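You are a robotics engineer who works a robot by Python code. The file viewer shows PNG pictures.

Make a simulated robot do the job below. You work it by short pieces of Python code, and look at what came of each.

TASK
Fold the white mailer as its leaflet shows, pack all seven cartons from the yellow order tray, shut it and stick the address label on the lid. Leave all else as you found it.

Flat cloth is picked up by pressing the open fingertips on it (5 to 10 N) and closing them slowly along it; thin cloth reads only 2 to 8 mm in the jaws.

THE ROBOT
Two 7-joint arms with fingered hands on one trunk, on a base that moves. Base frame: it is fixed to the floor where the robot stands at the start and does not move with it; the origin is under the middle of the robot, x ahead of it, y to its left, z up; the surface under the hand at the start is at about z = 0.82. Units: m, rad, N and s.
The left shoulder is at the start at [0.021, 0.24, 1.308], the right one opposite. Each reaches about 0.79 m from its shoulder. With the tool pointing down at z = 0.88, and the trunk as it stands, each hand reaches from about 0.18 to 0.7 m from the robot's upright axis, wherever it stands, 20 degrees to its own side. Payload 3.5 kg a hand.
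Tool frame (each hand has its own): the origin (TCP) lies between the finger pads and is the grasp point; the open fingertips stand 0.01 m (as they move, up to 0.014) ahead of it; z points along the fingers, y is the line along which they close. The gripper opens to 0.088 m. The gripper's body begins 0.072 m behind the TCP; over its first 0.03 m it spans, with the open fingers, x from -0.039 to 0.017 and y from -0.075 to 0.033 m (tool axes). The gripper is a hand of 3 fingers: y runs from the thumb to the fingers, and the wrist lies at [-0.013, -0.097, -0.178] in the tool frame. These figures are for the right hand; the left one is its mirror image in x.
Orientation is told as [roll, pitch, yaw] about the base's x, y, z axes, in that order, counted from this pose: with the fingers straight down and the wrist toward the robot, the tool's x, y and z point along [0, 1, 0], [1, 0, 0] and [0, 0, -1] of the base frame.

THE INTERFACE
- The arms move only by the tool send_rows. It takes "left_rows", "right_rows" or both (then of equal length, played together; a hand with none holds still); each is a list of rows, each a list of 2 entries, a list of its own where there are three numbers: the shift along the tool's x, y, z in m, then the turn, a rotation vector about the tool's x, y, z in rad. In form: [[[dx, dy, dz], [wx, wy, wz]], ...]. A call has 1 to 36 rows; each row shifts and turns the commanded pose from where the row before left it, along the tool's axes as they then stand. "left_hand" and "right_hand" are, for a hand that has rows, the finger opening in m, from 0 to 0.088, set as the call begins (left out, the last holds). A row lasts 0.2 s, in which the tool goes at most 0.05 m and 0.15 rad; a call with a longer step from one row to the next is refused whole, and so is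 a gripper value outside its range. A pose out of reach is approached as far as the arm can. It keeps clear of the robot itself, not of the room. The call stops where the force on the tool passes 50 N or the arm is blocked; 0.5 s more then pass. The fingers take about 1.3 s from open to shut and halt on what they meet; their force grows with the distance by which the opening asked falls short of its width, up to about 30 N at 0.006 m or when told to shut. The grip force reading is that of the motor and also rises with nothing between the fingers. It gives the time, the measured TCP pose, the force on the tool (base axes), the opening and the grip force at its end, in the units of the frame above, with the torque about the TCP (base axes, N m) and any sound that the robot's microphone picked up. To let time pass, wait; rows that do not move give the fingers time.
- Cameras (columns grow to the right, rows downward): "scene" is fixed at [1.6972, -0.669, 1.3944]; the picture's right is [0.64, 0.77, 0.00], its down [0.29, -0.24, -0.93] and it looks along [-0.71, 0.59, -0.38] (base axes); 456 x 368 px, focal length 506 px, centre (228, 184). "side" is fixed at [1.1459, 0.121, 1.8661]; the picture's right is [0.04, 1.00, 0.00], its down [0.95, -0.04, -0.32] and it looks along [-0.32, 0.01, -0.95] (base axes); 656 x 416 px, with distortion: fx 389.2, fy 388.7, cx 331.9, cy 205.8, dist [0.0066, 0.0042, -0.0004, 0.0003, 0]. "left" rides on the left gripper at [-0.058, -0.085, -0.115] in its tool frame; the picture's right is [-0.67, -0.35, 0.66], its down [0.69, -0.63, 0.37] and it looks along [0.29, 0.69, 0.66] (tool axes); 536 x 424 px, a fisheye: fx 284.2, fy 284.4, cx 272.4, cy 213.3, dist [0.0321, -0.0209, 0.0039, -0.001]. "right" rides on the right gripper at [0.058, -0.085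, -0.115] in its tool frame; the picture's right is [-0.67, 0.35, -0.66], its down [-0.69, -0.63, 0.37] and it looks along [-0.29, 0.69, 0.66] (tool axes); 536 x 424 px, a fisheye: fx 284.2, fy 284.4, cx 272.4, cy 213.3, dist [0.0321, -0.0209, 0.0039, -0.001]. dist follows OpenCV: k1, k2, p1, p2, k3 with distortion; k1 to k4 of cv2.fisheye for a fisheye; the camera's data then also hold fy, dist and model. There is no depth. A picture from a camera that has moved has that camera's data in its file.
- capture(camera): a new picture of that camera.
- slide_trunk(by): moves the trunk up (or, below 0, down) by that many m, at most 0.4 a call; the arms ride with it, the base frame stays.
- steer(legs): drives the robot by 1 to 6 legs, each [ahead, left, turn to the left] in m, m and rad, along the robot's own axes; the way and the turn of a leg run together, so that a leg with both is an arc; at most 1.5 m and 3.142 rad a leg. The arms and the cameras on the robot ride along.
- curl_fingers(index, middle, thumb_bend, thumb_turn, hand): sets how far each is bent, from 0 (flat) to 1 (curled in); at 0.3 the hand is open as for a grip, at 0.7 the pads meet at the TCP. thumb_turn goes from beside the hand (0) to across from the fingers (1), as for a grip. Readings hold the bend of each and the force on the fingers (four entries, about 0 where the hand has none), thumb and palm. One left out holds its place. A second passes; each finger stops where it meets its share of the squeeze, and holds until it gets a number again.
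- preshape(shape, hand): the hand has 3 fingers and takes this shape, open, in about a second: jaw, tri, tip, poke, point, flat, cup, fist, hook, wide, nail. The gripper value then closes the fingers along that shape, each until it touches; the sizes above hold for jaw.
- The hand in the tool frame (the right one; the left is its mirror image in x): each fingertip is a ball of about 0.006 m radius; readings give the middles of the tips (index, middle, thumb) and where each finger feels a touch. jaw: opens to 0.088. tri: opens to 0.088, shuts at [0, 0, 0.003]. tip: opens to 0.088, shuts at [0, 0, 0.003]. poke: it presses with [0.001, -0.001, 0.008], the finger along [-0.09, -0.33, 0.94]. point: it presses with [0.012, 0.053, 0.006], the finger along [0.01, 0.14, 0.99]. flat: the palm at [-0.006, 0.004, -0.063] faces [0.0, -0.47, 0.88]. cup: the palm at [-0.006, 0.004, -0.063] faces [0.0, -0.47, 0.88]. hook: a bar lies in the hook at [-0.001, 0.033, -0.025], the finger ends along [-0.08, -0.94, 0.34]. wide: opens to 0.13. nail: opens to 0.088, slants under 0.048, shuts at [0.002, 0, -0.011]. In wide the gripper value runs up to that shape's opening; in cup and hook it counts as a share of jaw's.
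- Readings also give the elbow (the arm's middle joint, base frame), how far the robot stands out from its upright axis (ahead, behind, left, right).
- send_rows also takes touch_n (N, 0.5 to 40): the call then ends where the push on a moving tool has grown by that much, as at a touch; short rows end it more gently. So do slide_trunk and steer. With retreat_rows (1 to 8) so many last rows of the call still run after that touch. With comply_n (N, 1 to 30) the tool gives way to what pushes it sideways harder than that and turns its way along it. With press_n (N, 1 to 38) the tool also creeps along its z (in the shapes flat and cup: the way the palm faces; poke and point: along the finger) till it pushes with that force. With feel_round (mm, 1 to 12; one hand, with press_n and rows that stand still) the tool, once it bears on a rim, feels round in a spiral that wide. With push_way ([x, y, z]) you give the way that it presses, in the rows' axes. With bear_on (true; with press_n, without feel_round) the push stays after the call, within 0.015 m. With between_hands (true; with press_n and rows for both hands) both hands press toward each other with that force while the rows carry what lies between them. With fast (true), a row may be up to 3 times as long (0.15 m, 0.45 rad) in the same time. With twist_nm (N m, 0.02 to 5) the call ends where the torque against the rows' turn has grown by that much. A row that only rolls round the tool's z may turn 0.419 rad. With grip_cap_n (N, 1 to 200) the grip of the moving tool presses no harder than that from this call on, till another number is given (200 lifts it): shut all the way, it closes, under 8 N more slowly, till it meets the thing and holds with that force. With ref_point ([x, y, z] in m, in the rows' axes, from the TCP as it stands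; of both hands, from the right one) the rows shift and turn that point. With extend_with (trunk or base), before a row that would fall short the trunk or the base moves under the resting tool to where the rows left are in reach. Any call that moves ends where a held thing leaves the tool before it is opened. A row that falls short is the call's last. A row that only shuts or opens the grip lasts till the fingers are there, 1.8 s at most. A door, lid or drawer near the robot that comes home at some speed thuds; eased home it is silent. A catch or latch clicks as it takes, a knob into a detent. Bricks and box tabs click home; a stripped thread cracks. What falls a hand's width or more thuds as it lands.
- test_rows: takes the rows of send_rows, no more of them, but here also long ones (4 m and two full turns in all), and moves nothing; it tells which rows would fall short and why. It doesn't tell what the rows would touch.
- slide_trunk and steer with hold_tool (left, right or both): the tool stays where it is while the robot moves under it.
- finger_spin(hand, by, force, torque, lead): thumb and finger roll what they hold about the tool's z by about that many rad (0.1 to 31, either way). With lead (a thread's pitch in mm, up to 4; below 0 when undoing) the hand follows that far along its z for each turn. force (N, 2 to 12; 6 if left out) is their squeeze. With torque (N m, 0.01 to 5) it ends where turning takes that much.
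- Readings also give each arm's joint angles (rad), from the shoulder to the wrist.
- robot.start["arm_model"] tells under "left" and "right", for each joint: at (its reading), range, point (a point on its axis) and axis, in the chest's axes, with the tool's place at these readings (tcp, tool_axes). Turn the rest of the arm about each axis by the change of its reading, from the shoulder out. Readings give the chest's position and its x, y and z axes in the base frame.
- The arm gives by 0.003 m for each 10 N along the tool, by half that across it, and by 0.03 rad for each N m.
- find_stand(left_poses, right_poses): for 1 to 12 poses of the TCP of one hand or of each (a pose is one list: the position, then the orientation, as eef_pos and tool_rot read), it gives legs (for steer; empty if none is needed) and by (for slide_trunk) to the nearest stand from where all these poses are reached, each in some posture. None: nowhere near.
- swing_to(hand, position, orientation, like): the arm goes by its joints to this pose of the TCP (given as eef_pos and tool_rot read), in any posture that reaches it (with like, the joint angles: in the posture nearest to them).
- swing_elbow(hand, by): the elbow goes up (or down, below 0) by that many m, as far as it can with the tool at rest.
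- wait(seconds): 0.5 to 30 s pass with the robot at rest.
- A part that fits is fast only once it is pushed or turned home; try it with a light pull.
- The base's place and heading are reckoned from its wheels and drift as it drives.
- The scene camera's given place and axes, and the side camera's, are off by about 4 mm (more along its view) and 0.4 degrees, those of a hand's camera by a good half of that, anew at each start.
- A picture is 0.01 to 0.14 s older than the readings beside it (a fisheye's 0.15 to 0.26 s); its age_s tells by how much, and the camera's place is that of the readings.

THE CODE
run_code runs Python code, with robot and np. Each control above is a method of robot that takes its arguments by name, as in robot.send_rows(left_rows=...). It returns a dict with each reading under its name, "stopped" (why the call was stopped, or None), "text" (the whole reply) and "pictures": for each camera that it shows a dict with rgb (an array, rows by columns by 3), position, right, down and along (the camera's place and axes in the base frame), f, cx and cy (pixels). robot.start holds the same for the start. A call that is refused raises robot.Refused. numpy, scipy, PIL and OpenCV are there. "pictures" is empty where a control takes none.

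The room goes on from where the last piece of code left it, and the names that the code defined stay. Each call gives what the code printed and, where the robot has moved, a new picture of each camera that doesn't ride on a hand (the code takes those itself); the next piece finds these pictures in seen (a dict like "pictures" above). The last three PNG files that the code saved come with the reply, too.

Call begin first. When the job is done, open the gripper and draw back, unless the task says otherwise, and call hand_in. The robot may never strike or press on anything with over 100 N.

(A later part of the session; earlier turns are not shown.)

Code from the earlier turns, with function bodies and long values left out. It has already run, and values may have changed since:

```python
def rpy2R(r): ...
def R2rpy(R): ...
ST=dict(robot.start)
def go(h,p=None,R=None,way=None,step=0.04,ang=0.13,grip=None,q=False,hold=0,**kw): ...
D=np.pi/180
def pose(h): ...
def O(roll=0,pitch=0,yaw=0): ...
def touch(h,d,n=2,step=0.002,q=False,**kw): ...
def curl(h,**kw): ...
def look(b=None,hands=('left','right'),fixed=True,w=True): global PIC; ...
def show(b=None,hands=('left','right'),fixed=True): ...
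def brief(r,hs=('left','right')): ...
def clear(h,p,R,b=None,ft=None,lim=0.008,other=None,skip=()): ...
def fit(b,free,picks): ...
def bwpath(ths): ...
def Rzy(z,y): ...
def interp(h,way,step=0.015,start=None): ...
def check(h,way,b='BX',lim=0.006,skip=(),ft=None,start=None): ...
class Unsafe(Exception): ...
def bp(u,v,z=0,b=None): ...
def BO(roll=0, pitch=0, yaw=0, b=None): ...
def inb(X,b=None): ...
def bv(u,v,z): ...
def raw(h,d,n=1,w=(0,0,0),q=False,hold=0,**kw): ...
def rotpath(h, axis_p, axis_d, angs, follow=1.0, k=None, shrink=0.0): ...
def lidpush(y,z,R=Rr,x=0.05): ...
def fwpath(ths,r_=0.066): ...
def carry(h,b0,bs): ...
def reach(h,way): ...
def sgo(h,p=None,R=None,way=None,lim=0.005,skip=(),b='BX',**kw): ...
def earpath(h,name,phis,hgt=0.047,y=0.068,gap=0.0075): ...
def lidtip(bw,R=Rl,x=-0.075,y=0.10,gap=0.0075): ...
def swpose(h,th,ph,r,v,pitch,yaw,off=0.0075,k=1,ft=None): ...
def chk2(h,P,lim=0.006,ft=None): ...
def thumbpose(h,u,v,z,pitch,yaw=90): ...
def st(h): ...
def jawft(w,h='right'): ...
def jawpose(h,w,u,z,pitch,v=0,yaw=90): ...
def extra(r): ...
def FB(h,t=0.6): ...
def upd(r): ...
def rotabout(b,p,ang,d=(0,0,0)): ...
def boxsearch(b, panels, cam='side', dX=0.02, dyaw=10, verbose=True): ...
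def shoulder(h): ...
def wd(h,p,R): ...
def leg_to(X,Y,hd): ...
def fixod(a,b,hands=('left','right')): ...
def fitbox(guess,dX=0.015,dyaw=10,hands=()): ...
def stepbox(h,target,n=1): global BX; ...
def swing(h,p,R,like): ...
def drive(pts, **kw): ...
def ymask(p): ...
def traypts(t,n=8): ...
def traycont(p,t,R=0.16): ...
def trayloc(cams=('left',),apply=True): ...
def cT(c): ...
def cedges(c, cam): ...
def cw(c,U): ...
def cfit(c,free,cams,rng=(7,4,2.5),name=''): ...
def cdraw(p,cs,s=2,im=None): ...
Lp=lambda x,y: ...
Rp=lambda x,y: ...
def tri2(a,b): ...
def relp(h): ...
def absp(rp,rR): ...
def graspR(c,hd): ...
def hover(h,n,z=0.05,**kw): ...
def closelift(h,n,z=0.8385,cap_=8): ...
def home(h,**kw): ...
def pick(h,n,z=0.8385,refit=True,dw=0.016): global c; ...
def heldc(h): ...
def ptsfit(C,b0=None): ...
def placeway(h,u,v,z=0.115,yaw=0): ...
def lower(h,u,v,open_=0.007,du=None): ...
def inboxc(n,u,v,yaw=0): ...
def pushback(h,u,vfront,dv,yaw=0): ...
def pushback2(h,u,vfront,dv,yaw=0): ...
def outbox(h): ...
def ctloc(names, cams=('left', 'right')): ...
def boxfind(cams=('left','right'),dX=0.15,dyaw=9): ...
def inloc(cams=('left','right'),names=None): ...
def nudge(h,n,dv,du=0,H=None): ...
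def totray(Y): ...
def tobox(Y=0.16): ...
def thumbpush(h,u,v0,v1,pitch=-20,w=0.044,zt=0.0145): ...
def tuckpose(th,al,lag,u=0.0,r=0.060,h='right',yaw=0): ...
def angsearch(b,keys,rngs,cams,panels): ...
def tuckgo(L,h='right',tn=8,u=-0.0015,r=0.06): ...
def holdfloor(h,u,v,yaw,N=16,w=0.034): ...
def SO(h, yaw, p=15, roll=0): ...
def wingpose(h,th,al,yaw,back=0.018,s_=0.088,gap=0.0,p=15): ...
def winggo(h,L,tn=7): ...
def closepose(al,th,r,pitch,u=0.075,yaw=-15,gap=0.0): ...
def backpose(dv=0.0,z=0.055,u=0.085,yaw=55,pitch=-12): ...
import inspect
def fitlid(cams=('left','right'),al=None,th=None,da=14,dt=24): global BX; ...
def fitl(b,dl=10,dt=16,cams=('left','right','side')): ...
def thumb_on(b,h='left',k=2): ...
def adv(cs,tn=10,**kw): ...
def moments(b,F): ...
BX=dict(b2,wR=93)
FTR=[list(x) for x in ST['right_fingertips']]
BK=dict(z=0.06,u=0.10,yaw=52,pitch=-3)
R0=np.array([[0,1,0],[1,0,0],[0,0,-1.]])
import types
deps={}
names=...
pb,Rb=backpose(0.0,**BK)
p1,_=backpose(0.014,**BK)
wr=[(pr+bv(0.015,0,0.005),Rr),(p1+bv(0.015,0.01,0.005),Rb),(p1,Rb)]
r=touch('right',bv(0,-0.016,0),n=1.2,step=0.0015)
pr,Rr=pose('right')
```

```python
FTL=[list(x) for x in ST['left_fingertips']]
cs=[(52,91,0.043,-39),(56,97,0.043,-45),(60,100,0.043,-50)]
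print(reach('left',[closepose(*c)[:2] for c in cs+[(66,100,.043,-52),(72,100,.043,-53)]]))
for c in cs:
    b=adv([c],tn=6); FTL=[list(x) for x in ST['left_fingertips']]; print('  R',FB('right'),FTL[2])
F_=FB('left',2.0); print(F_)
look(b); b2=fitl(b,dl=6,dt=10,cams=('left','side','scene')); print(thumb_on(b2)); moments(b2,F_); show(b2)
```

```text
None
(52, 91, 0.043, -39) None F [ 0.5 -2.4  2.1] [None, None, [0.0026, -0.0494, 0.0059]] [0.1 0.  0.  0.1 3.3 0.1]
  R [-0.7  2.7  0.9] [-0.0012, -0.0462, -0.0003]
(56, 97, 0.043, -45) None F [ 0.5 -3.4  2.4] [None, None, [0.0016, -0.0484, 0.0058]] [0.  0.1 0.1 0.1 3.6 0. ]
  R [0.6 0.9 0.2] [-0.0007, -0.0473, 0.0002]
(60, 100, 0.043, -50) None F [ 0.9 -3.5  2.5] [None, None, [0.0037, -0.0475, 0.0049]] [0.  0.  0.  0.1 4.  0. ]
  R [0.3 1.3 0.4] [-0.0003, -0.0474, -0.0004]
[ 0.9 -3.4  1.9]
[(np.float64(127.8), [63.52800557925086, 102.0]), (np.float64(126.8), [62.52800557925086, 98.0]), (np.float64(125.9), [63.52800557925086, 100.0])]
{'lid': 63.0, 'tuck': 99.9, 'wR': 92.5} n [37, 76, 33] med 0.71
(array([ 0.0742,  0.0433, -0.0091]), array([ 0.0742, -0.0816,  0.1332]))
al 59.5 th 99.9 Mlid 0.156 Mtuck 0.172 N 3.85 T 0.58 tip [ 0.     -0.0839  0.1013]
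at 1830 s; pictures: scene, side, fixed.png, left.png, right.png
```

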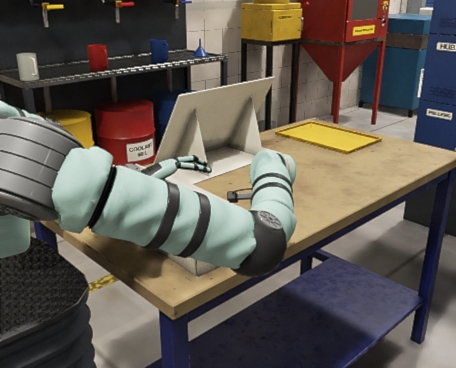

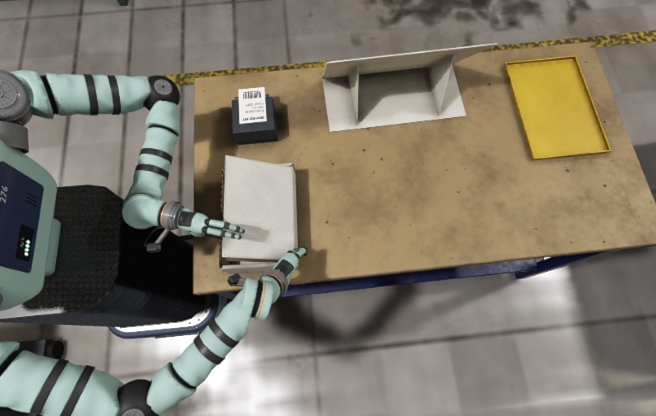

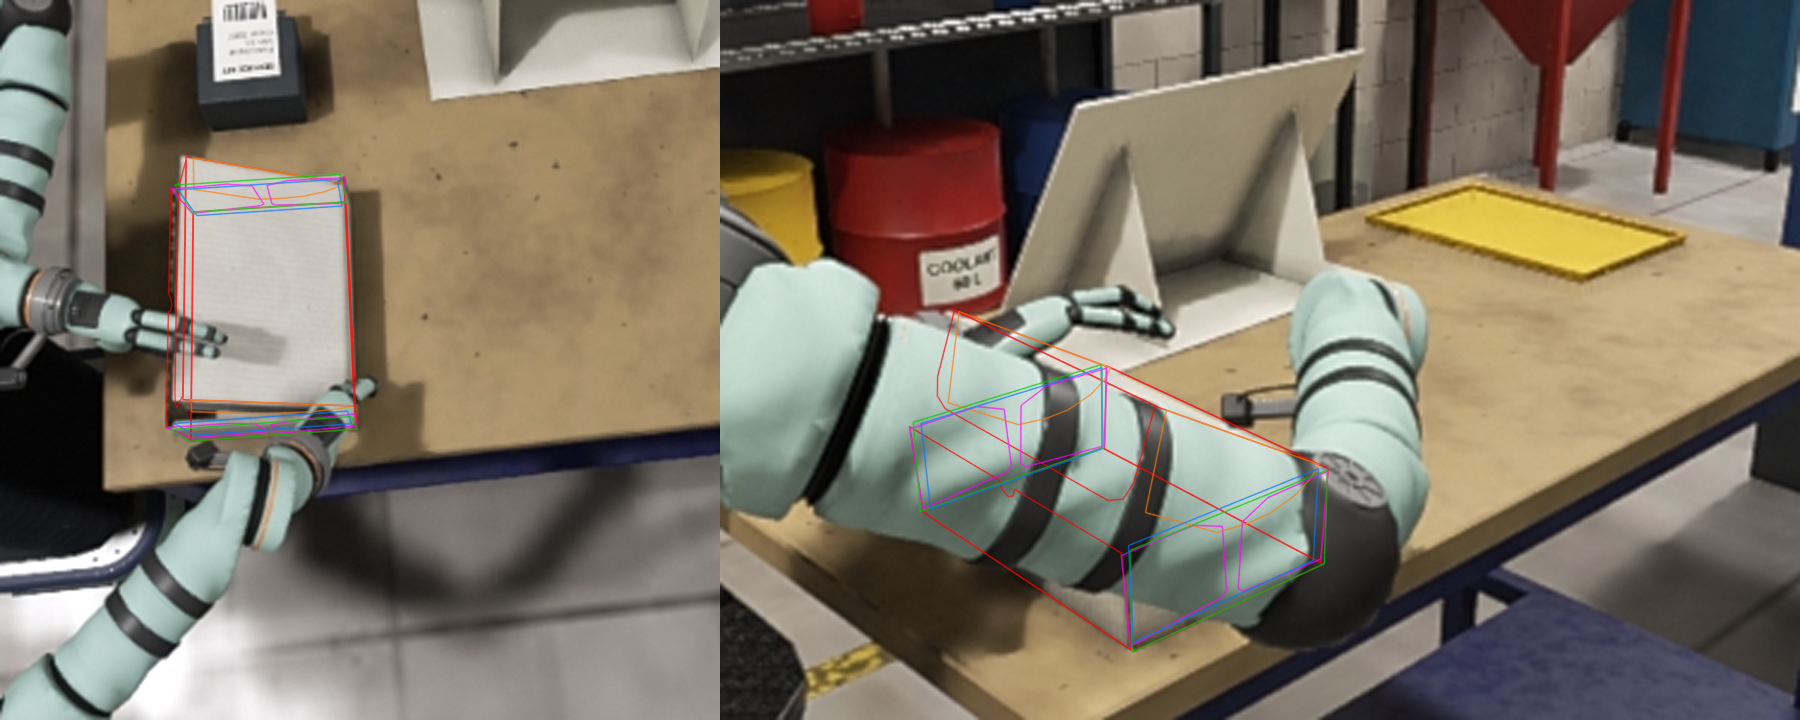

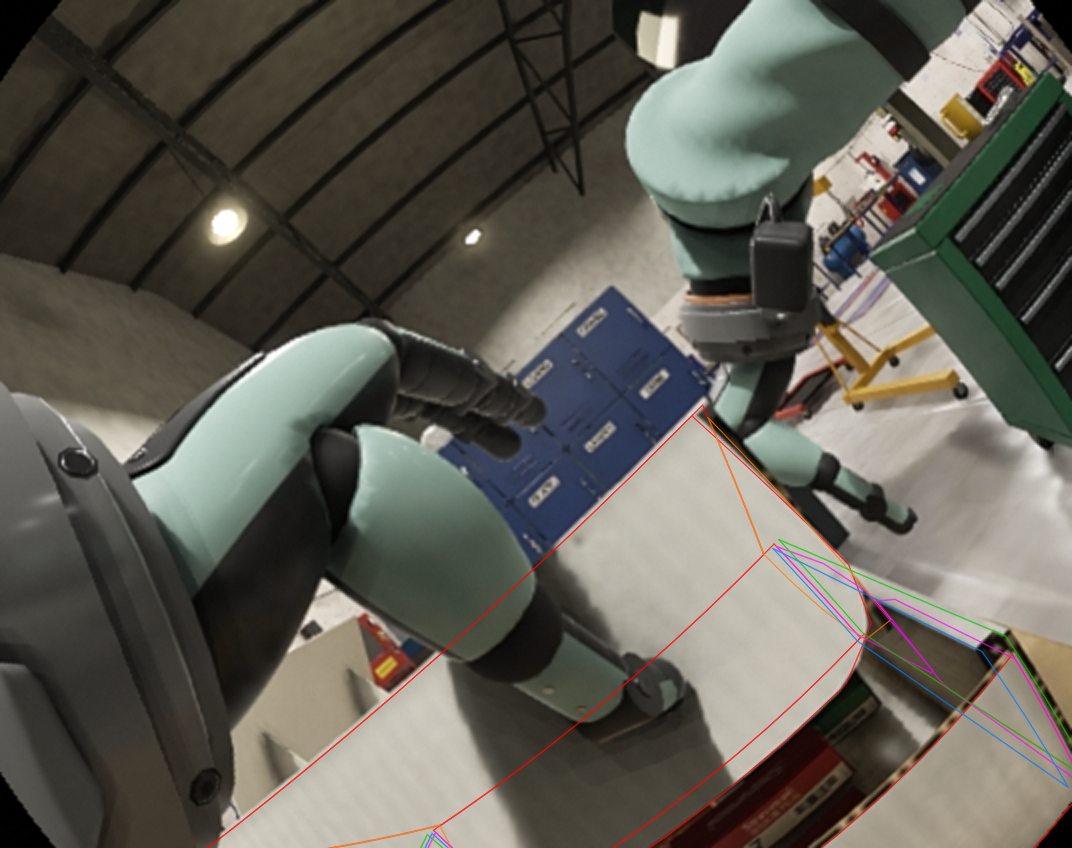

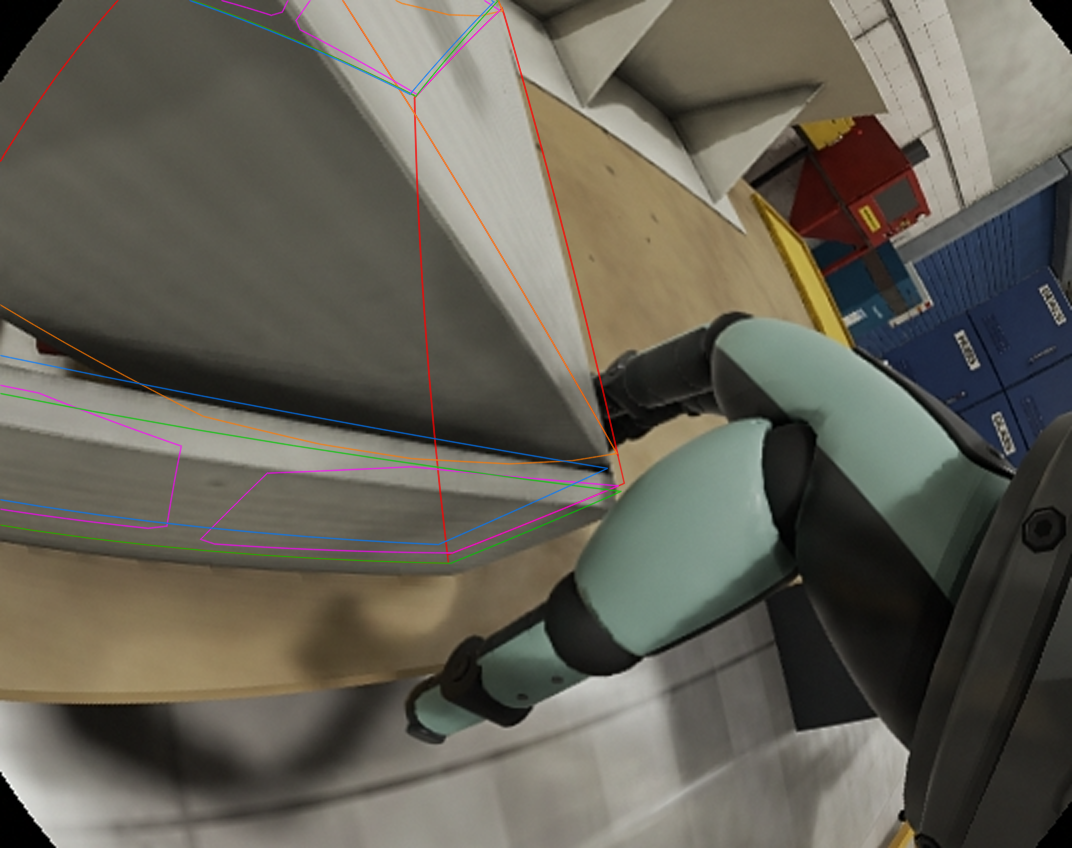

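```python
for c in [(64,100,0.043,-50),(68,99.5,0.043,-50),(72,99,0.043,-50)]:
    p_,R_,b_=closepose(*c); print(clear('left',p_,R_,b_,lim=0.012))
    b=adv([c],tn=3); FTL=[list(x) for x in ST['left_fingertips']]; print('  R',FB('right'),FTL[2])
F_=FB('left',2.0); print(F_)
look(b); b2=fitl(b,dl=4,dt=6,cams=('left','side','scene')); print(thumb_on(b2)); moments(b2,F_); show(b2)
```

```text
{'thmT/tuck': 2}
(64, 100, 0.043, -50) None F [ 0.1 -3.8  2. ] [None, None, [0.0013, -0.0427, 0.0041]] [0.  0.  0.1 0.  3.9 0. ]
  R [0.2 1.9 0.3] [-0.0007, -0.0477, 0.0012]
{'thmT/tuck': 1}
(68, 99.5, 0.043, -50) None F [-0.7 -2.1  0.8] [None, None, [0.0013, -0.044, 0.0047]] [0.  0.  0.  0.1 2.1 0.1]
  R [0.1 1.3 0.6] [-0.0002, -0.0458, 0.0003]
{'thmT/fw': 9, 'thmT/tuck': 2}
(72, 99, 0.043, -50) None F [-0.1 -2.3  0.8] [None, None, [0.0007, -0.0438, 0.0036]] [0.1 0.  0.  0.  2.4 0. ]
  R [-0.2  2.1  0.4] [-0.0016, -0.047, -0.0004]
[ 0.1 -3.2  0.9]
[(np.float64(114.4), [71.52800557925086, 93.0]), (np.float64(109.7), [71.52800557925086, 95.0]), (np.float64(104.7), [72.52800557925086, 93.0])]
{'lid': 71.3, 'tuck': 91.5, 'wR': 97.9} n [24, 89, 38] med 0.44
(array([0.075 , 0.0588, 0.001 ]), array([ 0.075 , -0.0892,  0.092 ]))
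al 67.7 th 91.5 Mlid 0.127 Mtuck 0.195 N 3.31 T -0.29 tip [ 0.     -0.0955  0.0781]
at 1844 s; pictures: scene, side, fixed.png, left.png, right.png
```

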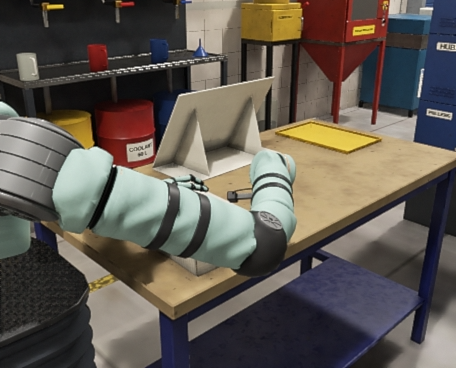

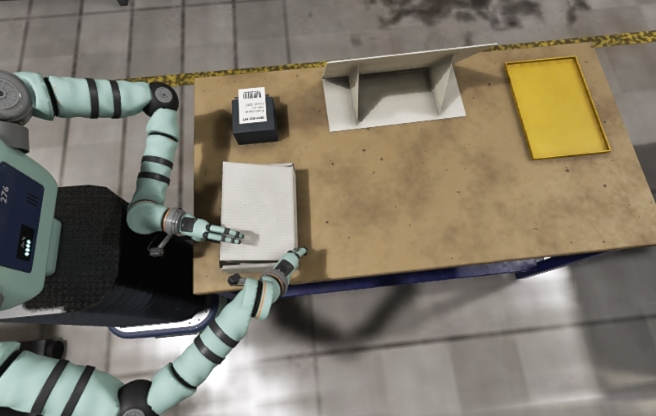

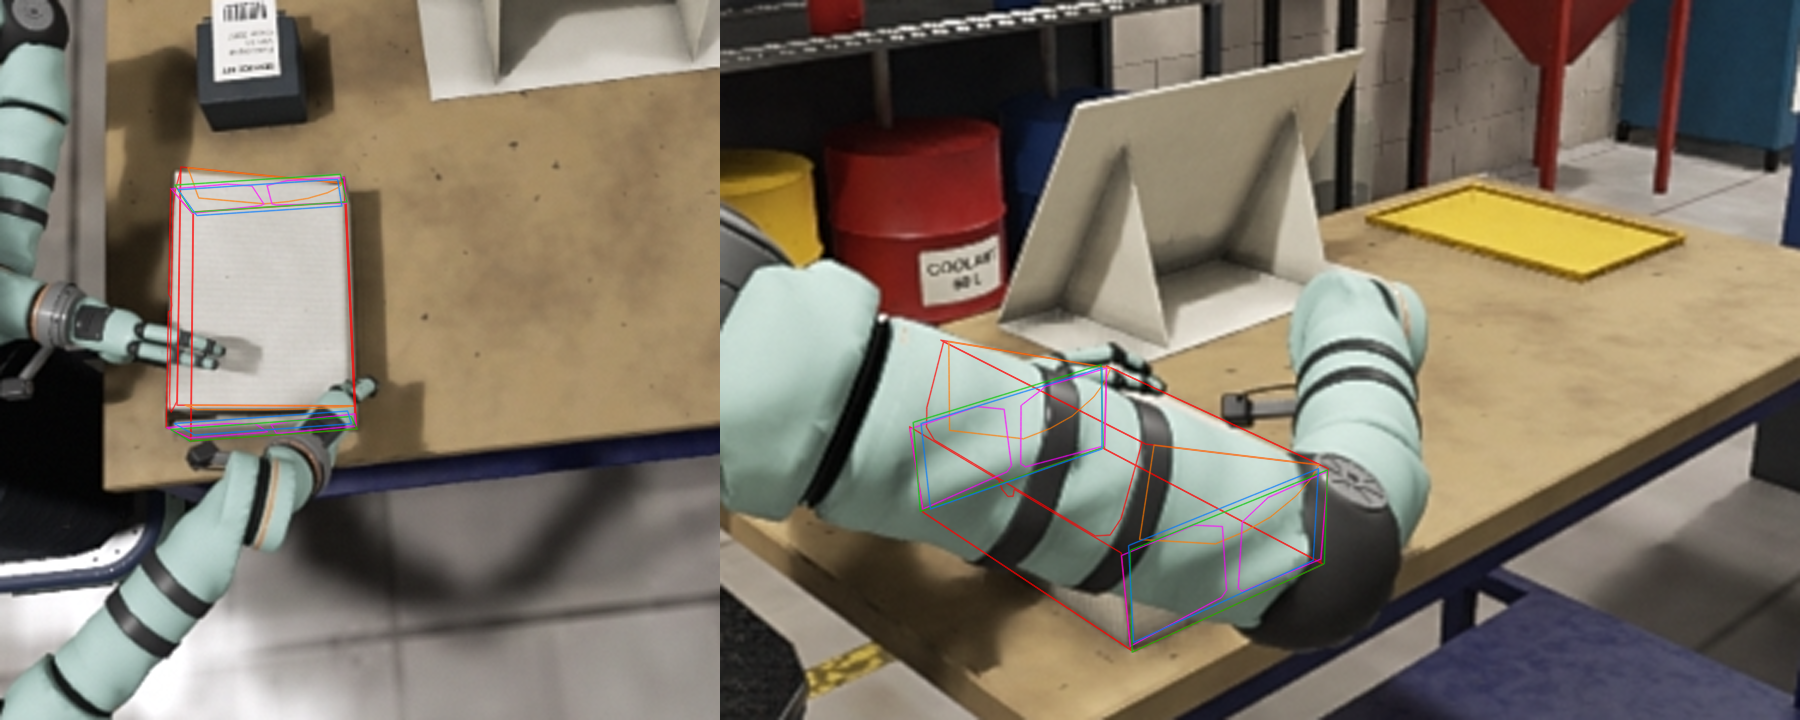

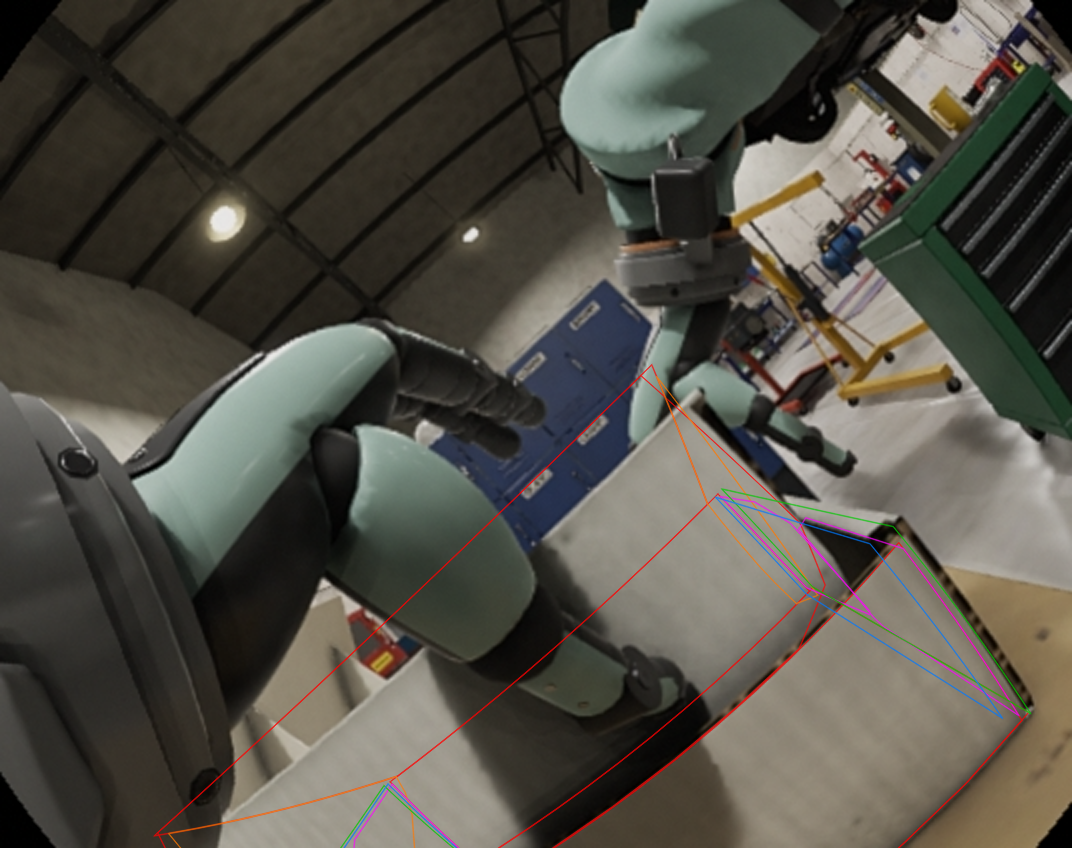

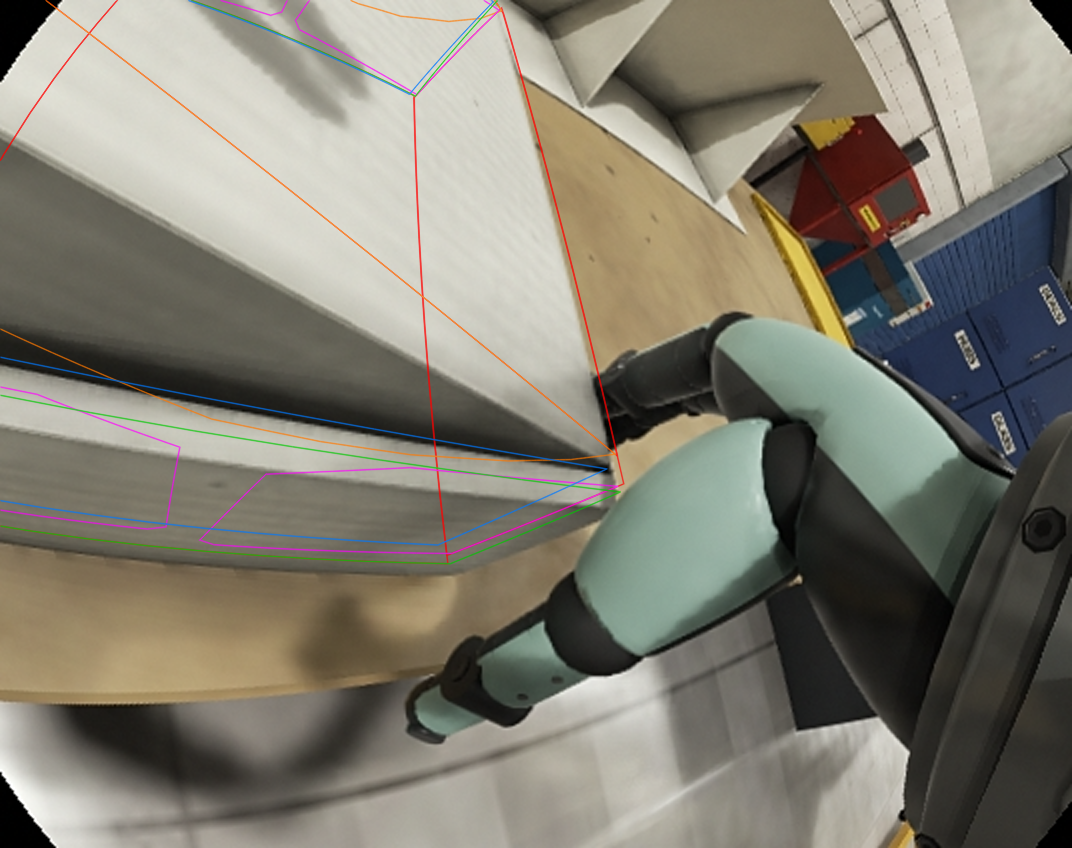

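```python
BX=dict(BX,lid=75,tuck=99,wR=92)
def about(h,pt_tool,R1):
    p,R=pose(h); X=p+R@np.array(pt_tool); return X-R1@np.array(pt_tool),R1
def tipsb(h):
    p,R=pose(h); return [inb(p+R@np.array(t)).tolist() for t in ST[h+'_fingertips']]
th_=ST['left_fingertips'][2]
r=go('left',*about('left',th_,BO(0,-39,-15)),step=0.005,ang=0.04,touch_n=4,q=True); print(r['stopped'],FB('left'),tipsb('left'))
for bd in (0.5,0.58,0.63):
    r=upd(robot.curl_fingers(index=bd,middle=bd,hand='left')); print(bd,FB('left'),ST['left_finger forces'],ST['left_bend'],tipsb('left'))
look(BX)
```

```text
None [ 0.4 -2.2  0.6] [[0.0991, -0.0186, 0.1516], [0.0863, -0.0133, 0.1503], [0.0753, -0.0897, 0.0912]]
0.5 [-0.  -3.1  0.5] [0.0, 0.1, 0.1, 0.0, 3.4, 0.1] [0.34, 0.5, 0.38, 0.98] [[0.0992, -0.0225, 0.1467], [0.0819, -0.0303, 0.1361], [0.075, -0.0884, 0.0919]]
0.58 [-0.2 -3.6  0.6] [0.1, 0.0, 0.1, 0.0, 3.4, 0.1] [0.39, 0.57, 0.38, 0.99] [[0.0981, -0.0266, 0.1393], [0.08, -0.0372, 0.1316], [0.075, -0.0884, 0.0919]]
0.63 [ 0.3 -3.3  0.6] [0.0, 0.1, 0.0, 0.0, 3.4, 0.1] [0.52, 0.63, 0.38, 0.99] [[0.0952, -0.0369, 0.1303], [0.0793, -0.0409, 0.1282], [0.075, -0.0884, 0.0919]]
at 1854 s; pictures: scene, side, fixed.png, left.png, right.png
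```

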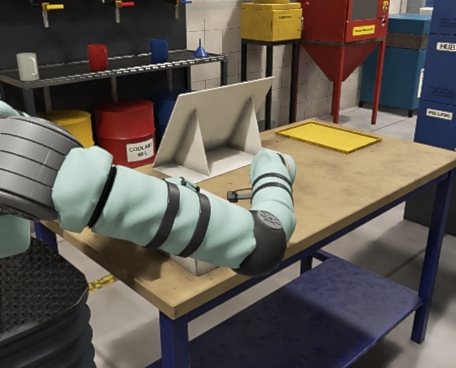

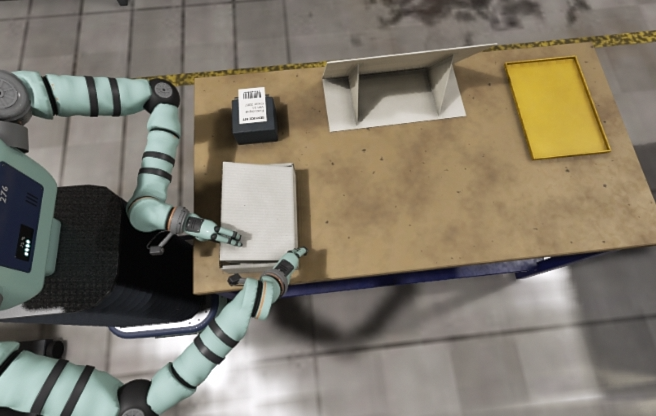

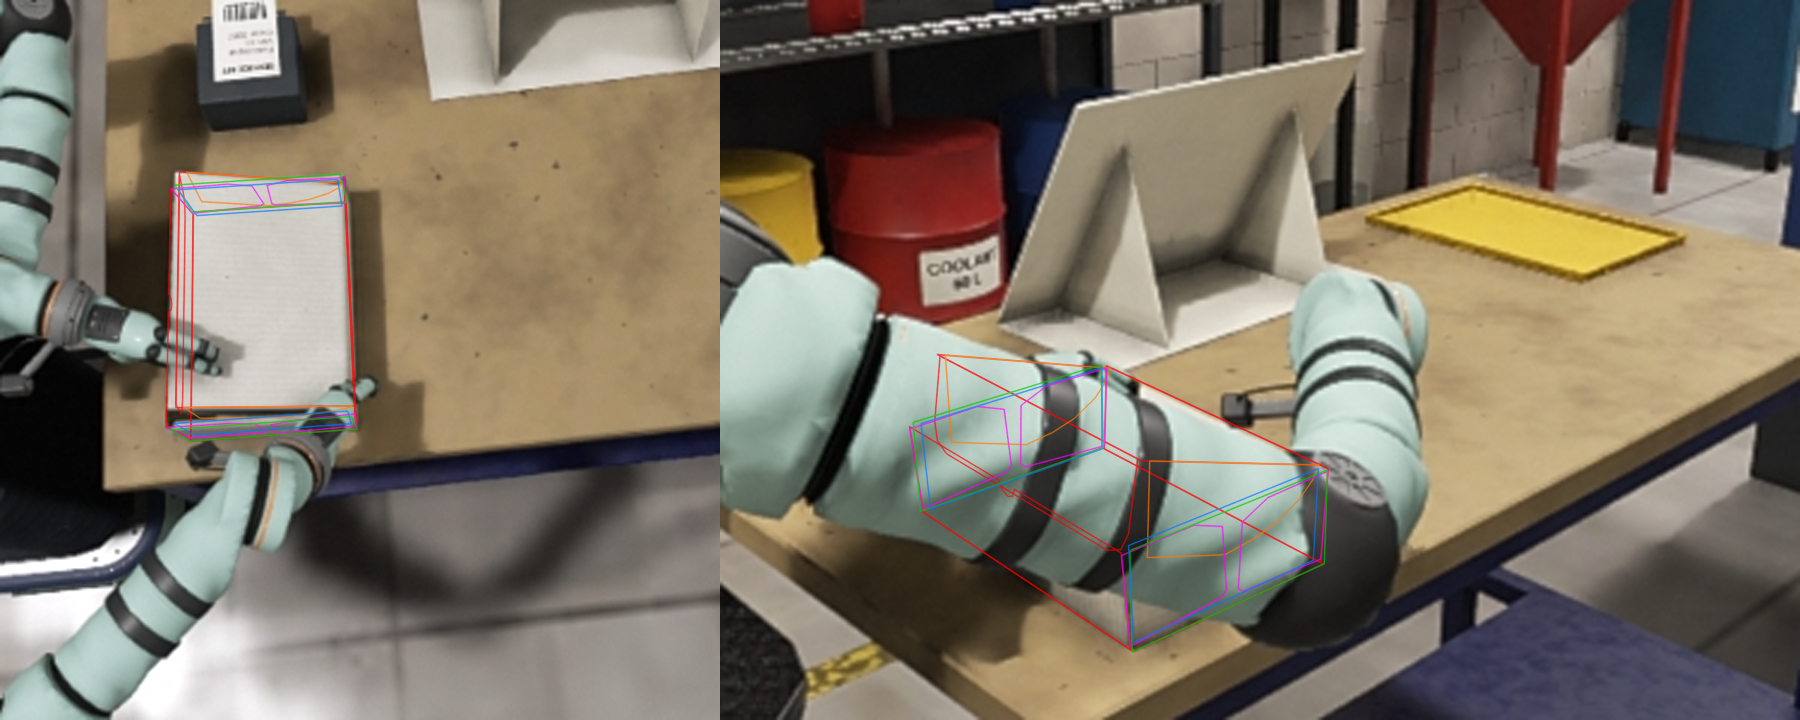

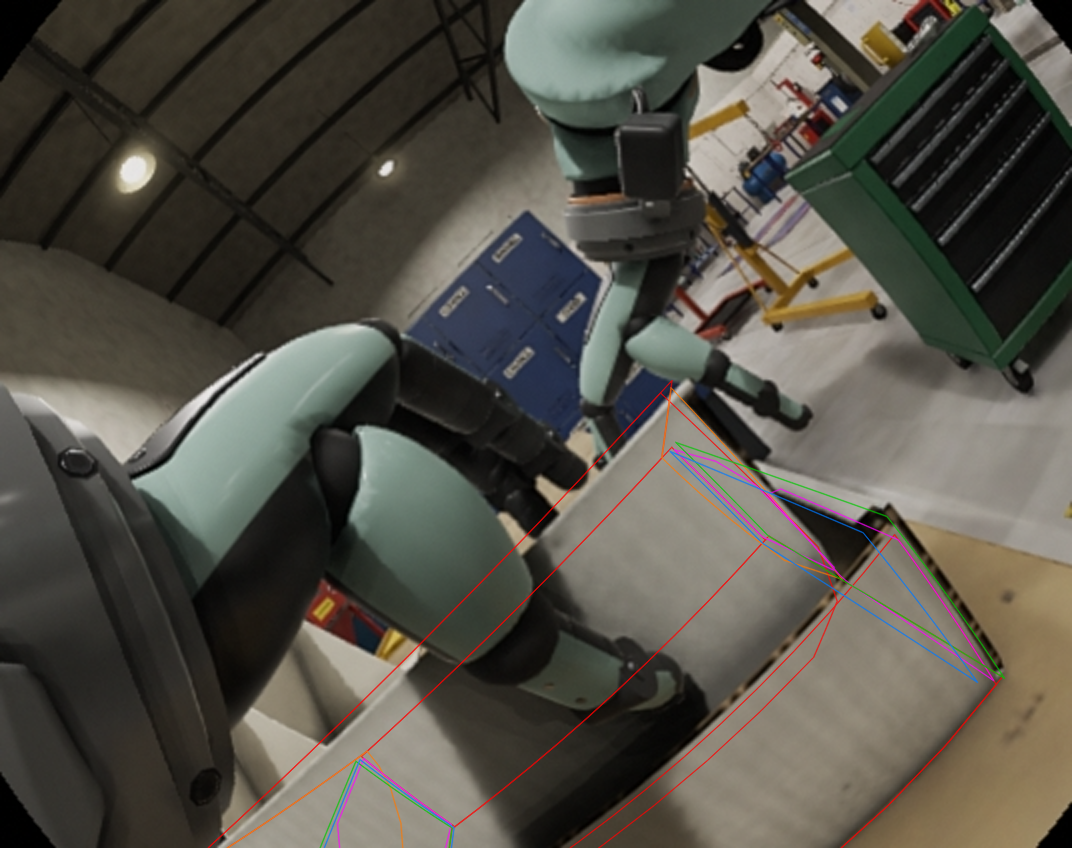

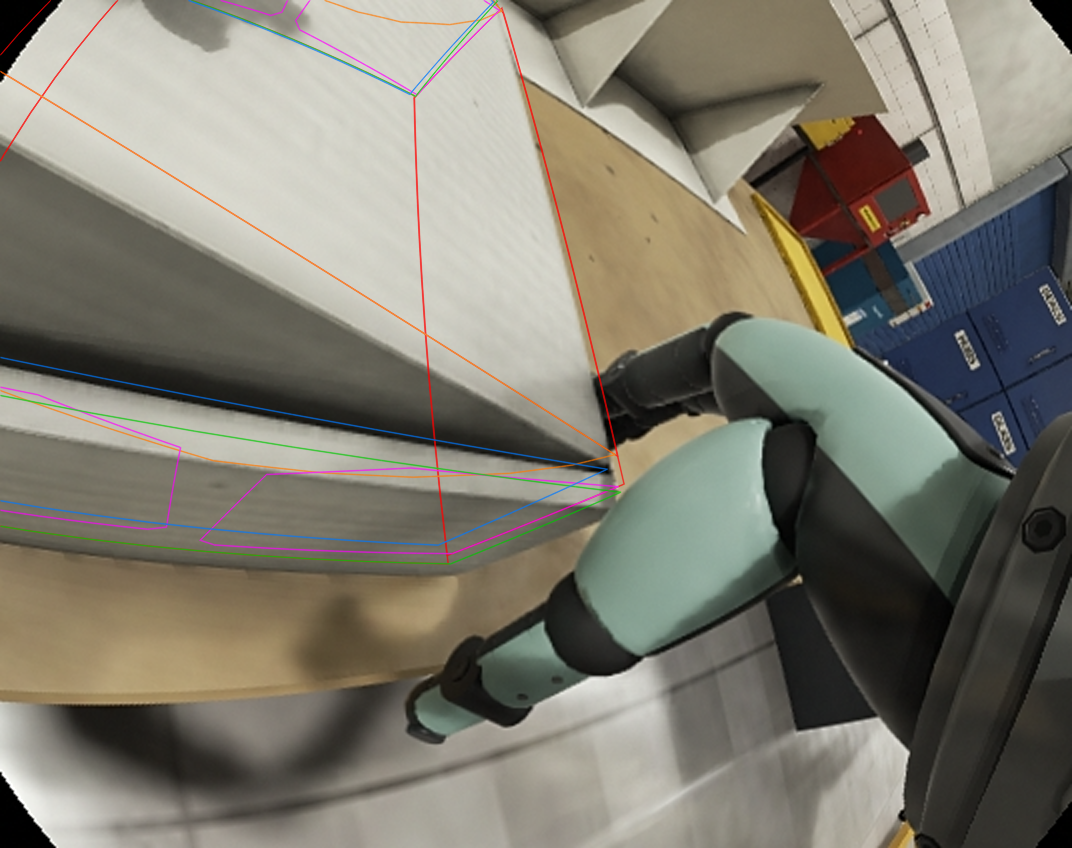

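```python
mt=np.array(ST['left_fingertips'][1])
p_,R_=about('left',mt,BO(0,-25,-15)); pA=(p_+bv(0,-0.001,-0.007),R_)
p_,R_=about('left',mt,BO(0,-10,-15)); pB=(p_+bv(0,-0.003,-0.016),R_)
for w_ in (pA,pB):
    r=go('left',*w_,step=0.003,ang=0.04,touch_n=6,q=True); print(r['stopped'],FB('left'),ST['left_finger forces'],tipsb('left'),FB('right'))
look(dict(BX,lid=82,tuck=88))
```

```text
None [-0.2 -0.6  1.1] [0.0, 1.4, 0.0, 0.1, 0.5, 0.0] [[0.0956, -0.0359, 0.1227], [0.0795, -0.0399, 0.1216], [0.0726, -0.0929, 0.098]] [-0.   1.   0.6]
None [0.4 0.9 1.4] [0.1, 0.3, 0.0, 0.0, 0.0, 0.0] [[0.0962, -0.0366, 0.1116], [0.0792, -0.0463, 0.1111], [0.0715, -0.1015, 0.1036]] [-0.2  1.2  0.6]
at 1862 s; pictures: scene, side, fixed.png, left.png, right.png
```

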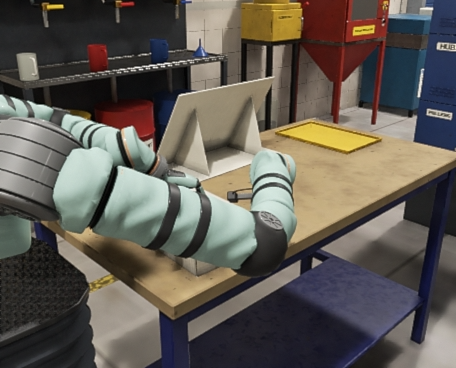

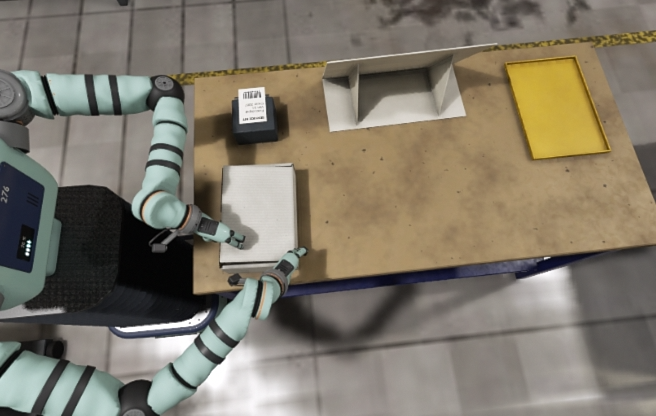

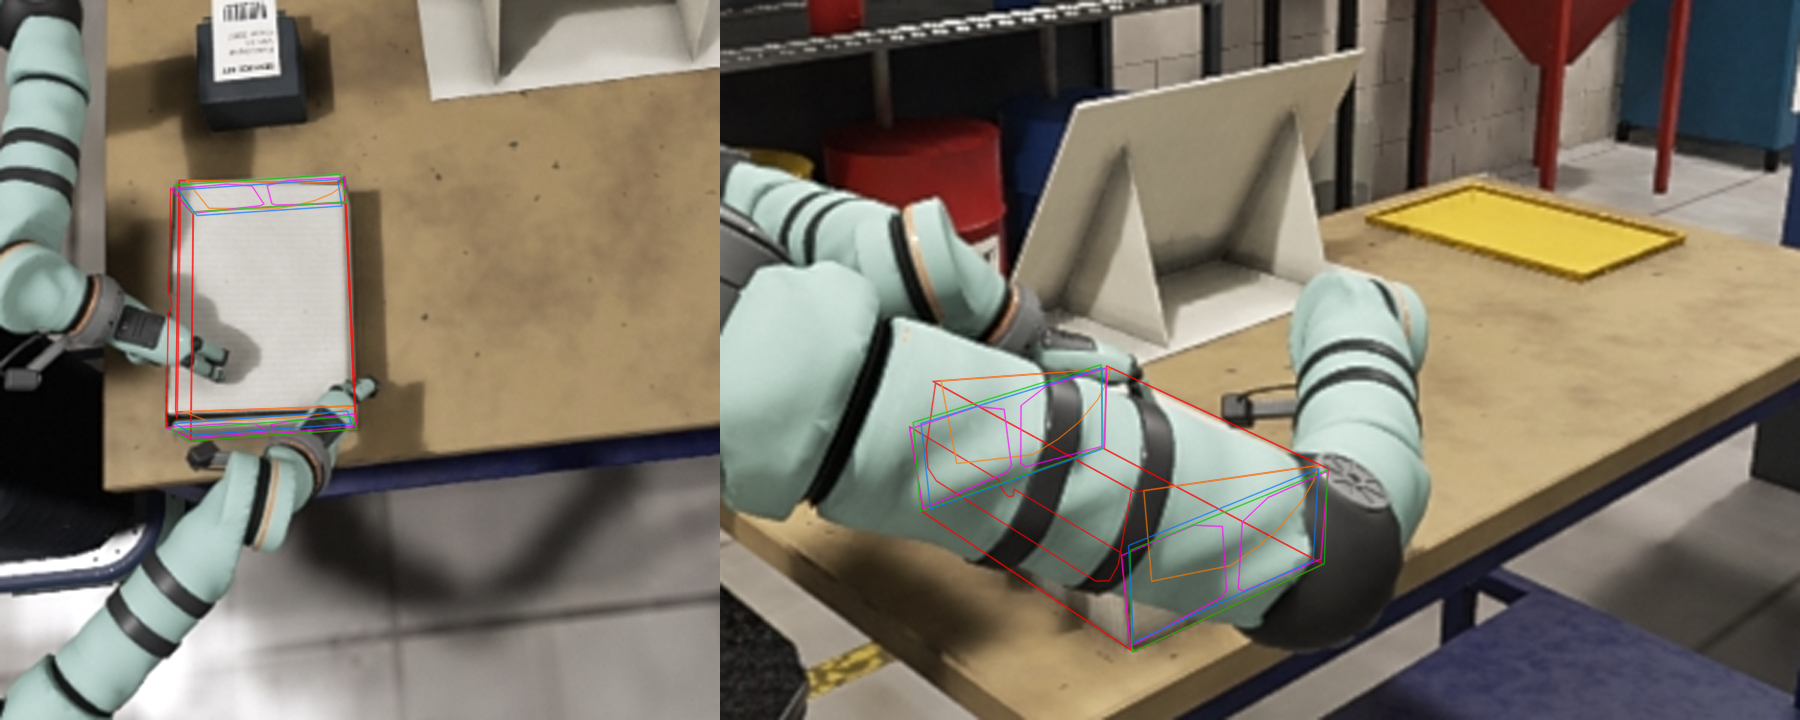

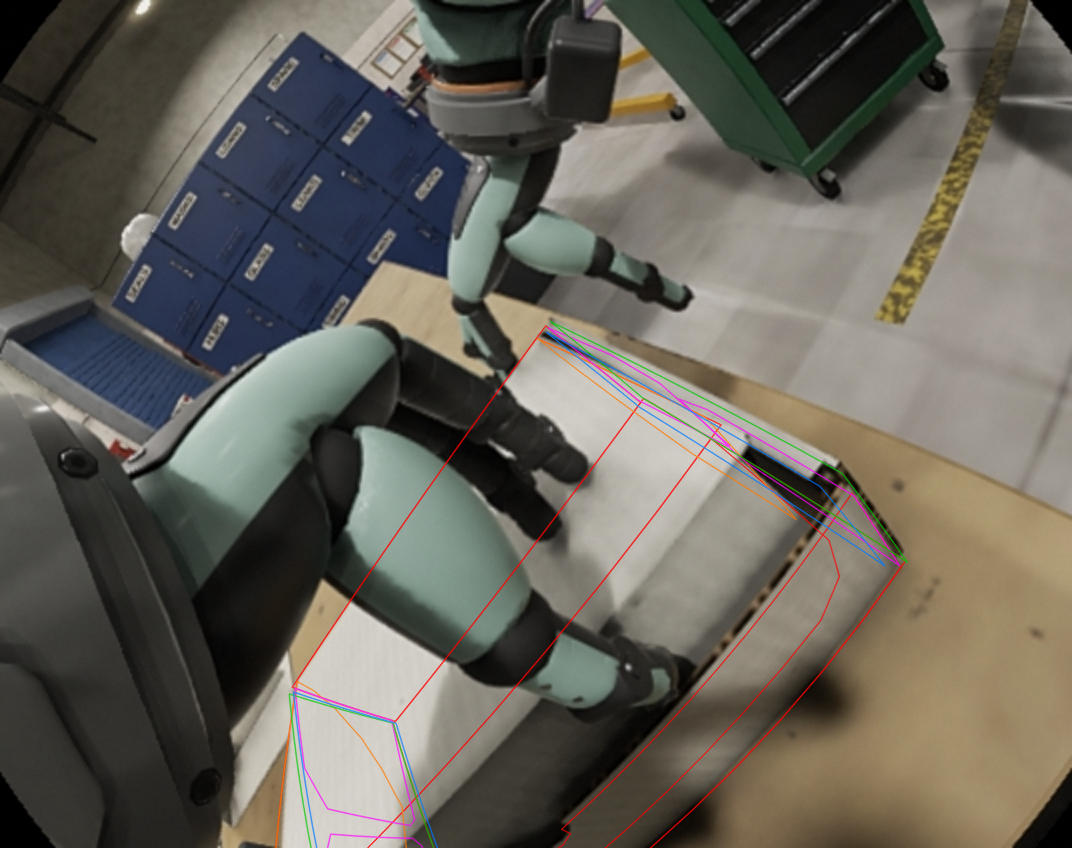

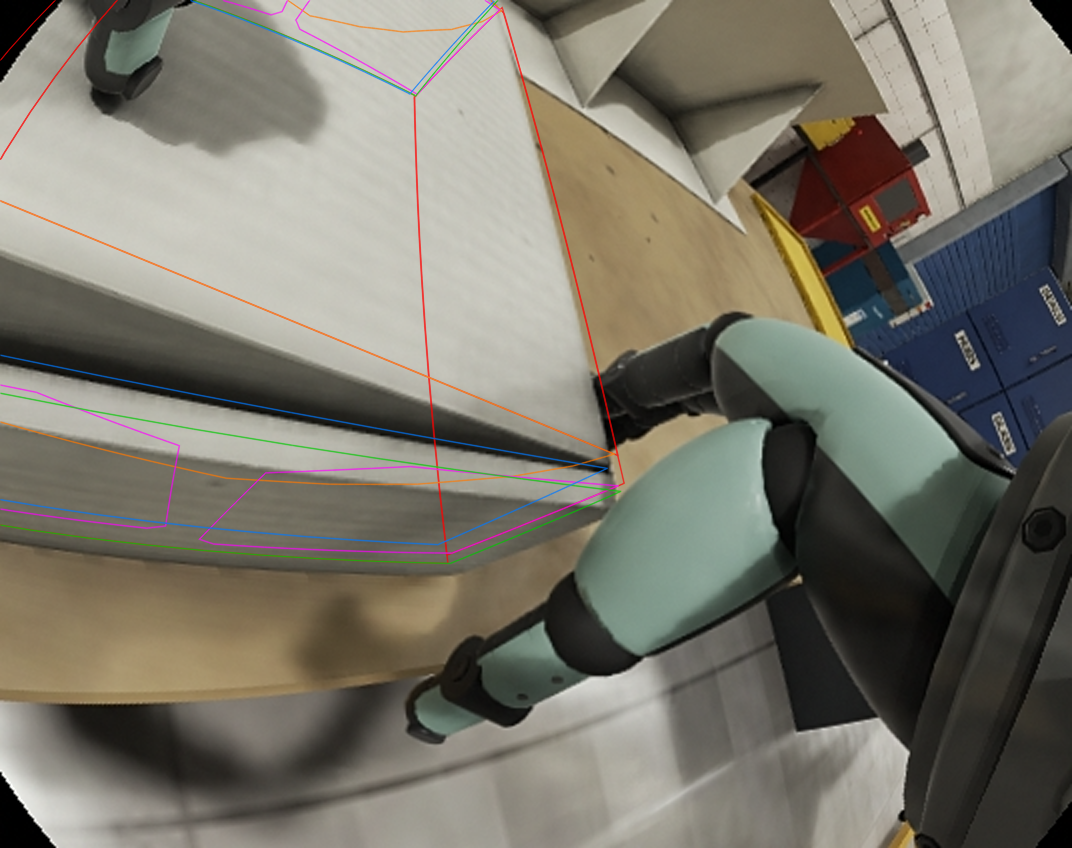

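```python
curl('left',thumb_bend=0.15); print(tipsb('left'),ST['left_bend'])
for i in range(7):
    r=touch('left',bv(0,-0.0003,-0.004),n=5,step=0.002,q=True); F_=FB('left'); print(r['stopped'],F_,ST['left_finger forces'],tipsb('left'),[t for t in r['text'].split('\n') if 'sound' in t or 'click' in t])
    if r['stopped'] or F_[2]>6: break
look(dict(BX,lid=93.5,tuck=80))
```

```text
[[0.0966, -0.0367, 0.1115], [0.0785, -0.0452, 0.1114], [0.0659, -0.1149, 0.106]] [0.5, 0.63, 0.1, 1.0]
None [ 0.3 -0.   0.4] [0.0, 0.0, 0.0, 0.0, 0.0, 0.0] [[0.0958, -0.0365, 0.1058], [0.078, -0.0446, 0.1059], [0.0633, -0.1163, 0.1003]] []
None [0.3 0.6 1.5] [0.1, 0.4, 0.0, 0.0, 0.0, 0.0] [[0.0963, -0.0378, 0.1034], [0.0782, -0.0461, 0.1043], [0.0652, -0.117, 0.0967]] []
None [ 0.3 -0.2 -0.2] [0.1, 0.0, 0.0, 0.0, 0.0, 0.1] [[0.0963, -0.0362, 0.0984], [0.0791, -0.0427, 0.0988], [0.0652, -0.1154, 0.0917]] []
None [0.1 0.2 0.3] [0.1, 0.0, 0.1, 0.1, 0.0, 0.0] [[0.0963, -0.0365, 0.0958], [0.0779, -0.0436, 0.0964], [0.0649, -0.1134, 0.0895]] []
None [ 0.  -0.5  1.1] [0.0, 0.4, 0.0, 0.0, 0.1, 0.0] [[0.0974, -0.038, 0.0909], [0.0785, -0.0452, 0.0906], [0.0661, -0.1149, 0.0846]] []
None [-0.   0.   0.3] [0.0, 0.0, 0.0, 0.0, 0.0, 0.0] [[0.0965, -0.0378, 0.0868], [0.079, -0.047, 0.087], [0.0651, -0.1147, 0.0805]] []
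None [-0.8 -0.4  2.5] [0.4, 1.4, 0.1, 0.0, 0.1, 0.0] [[0.0964, -0.0368, 0.0824], [0.0795, -0.0454, 0.0826], [0.0656, -0.1143, 0.0763]] []
at 1876 s; pictures: scene, side, fixed.png, left.png, right.png
```

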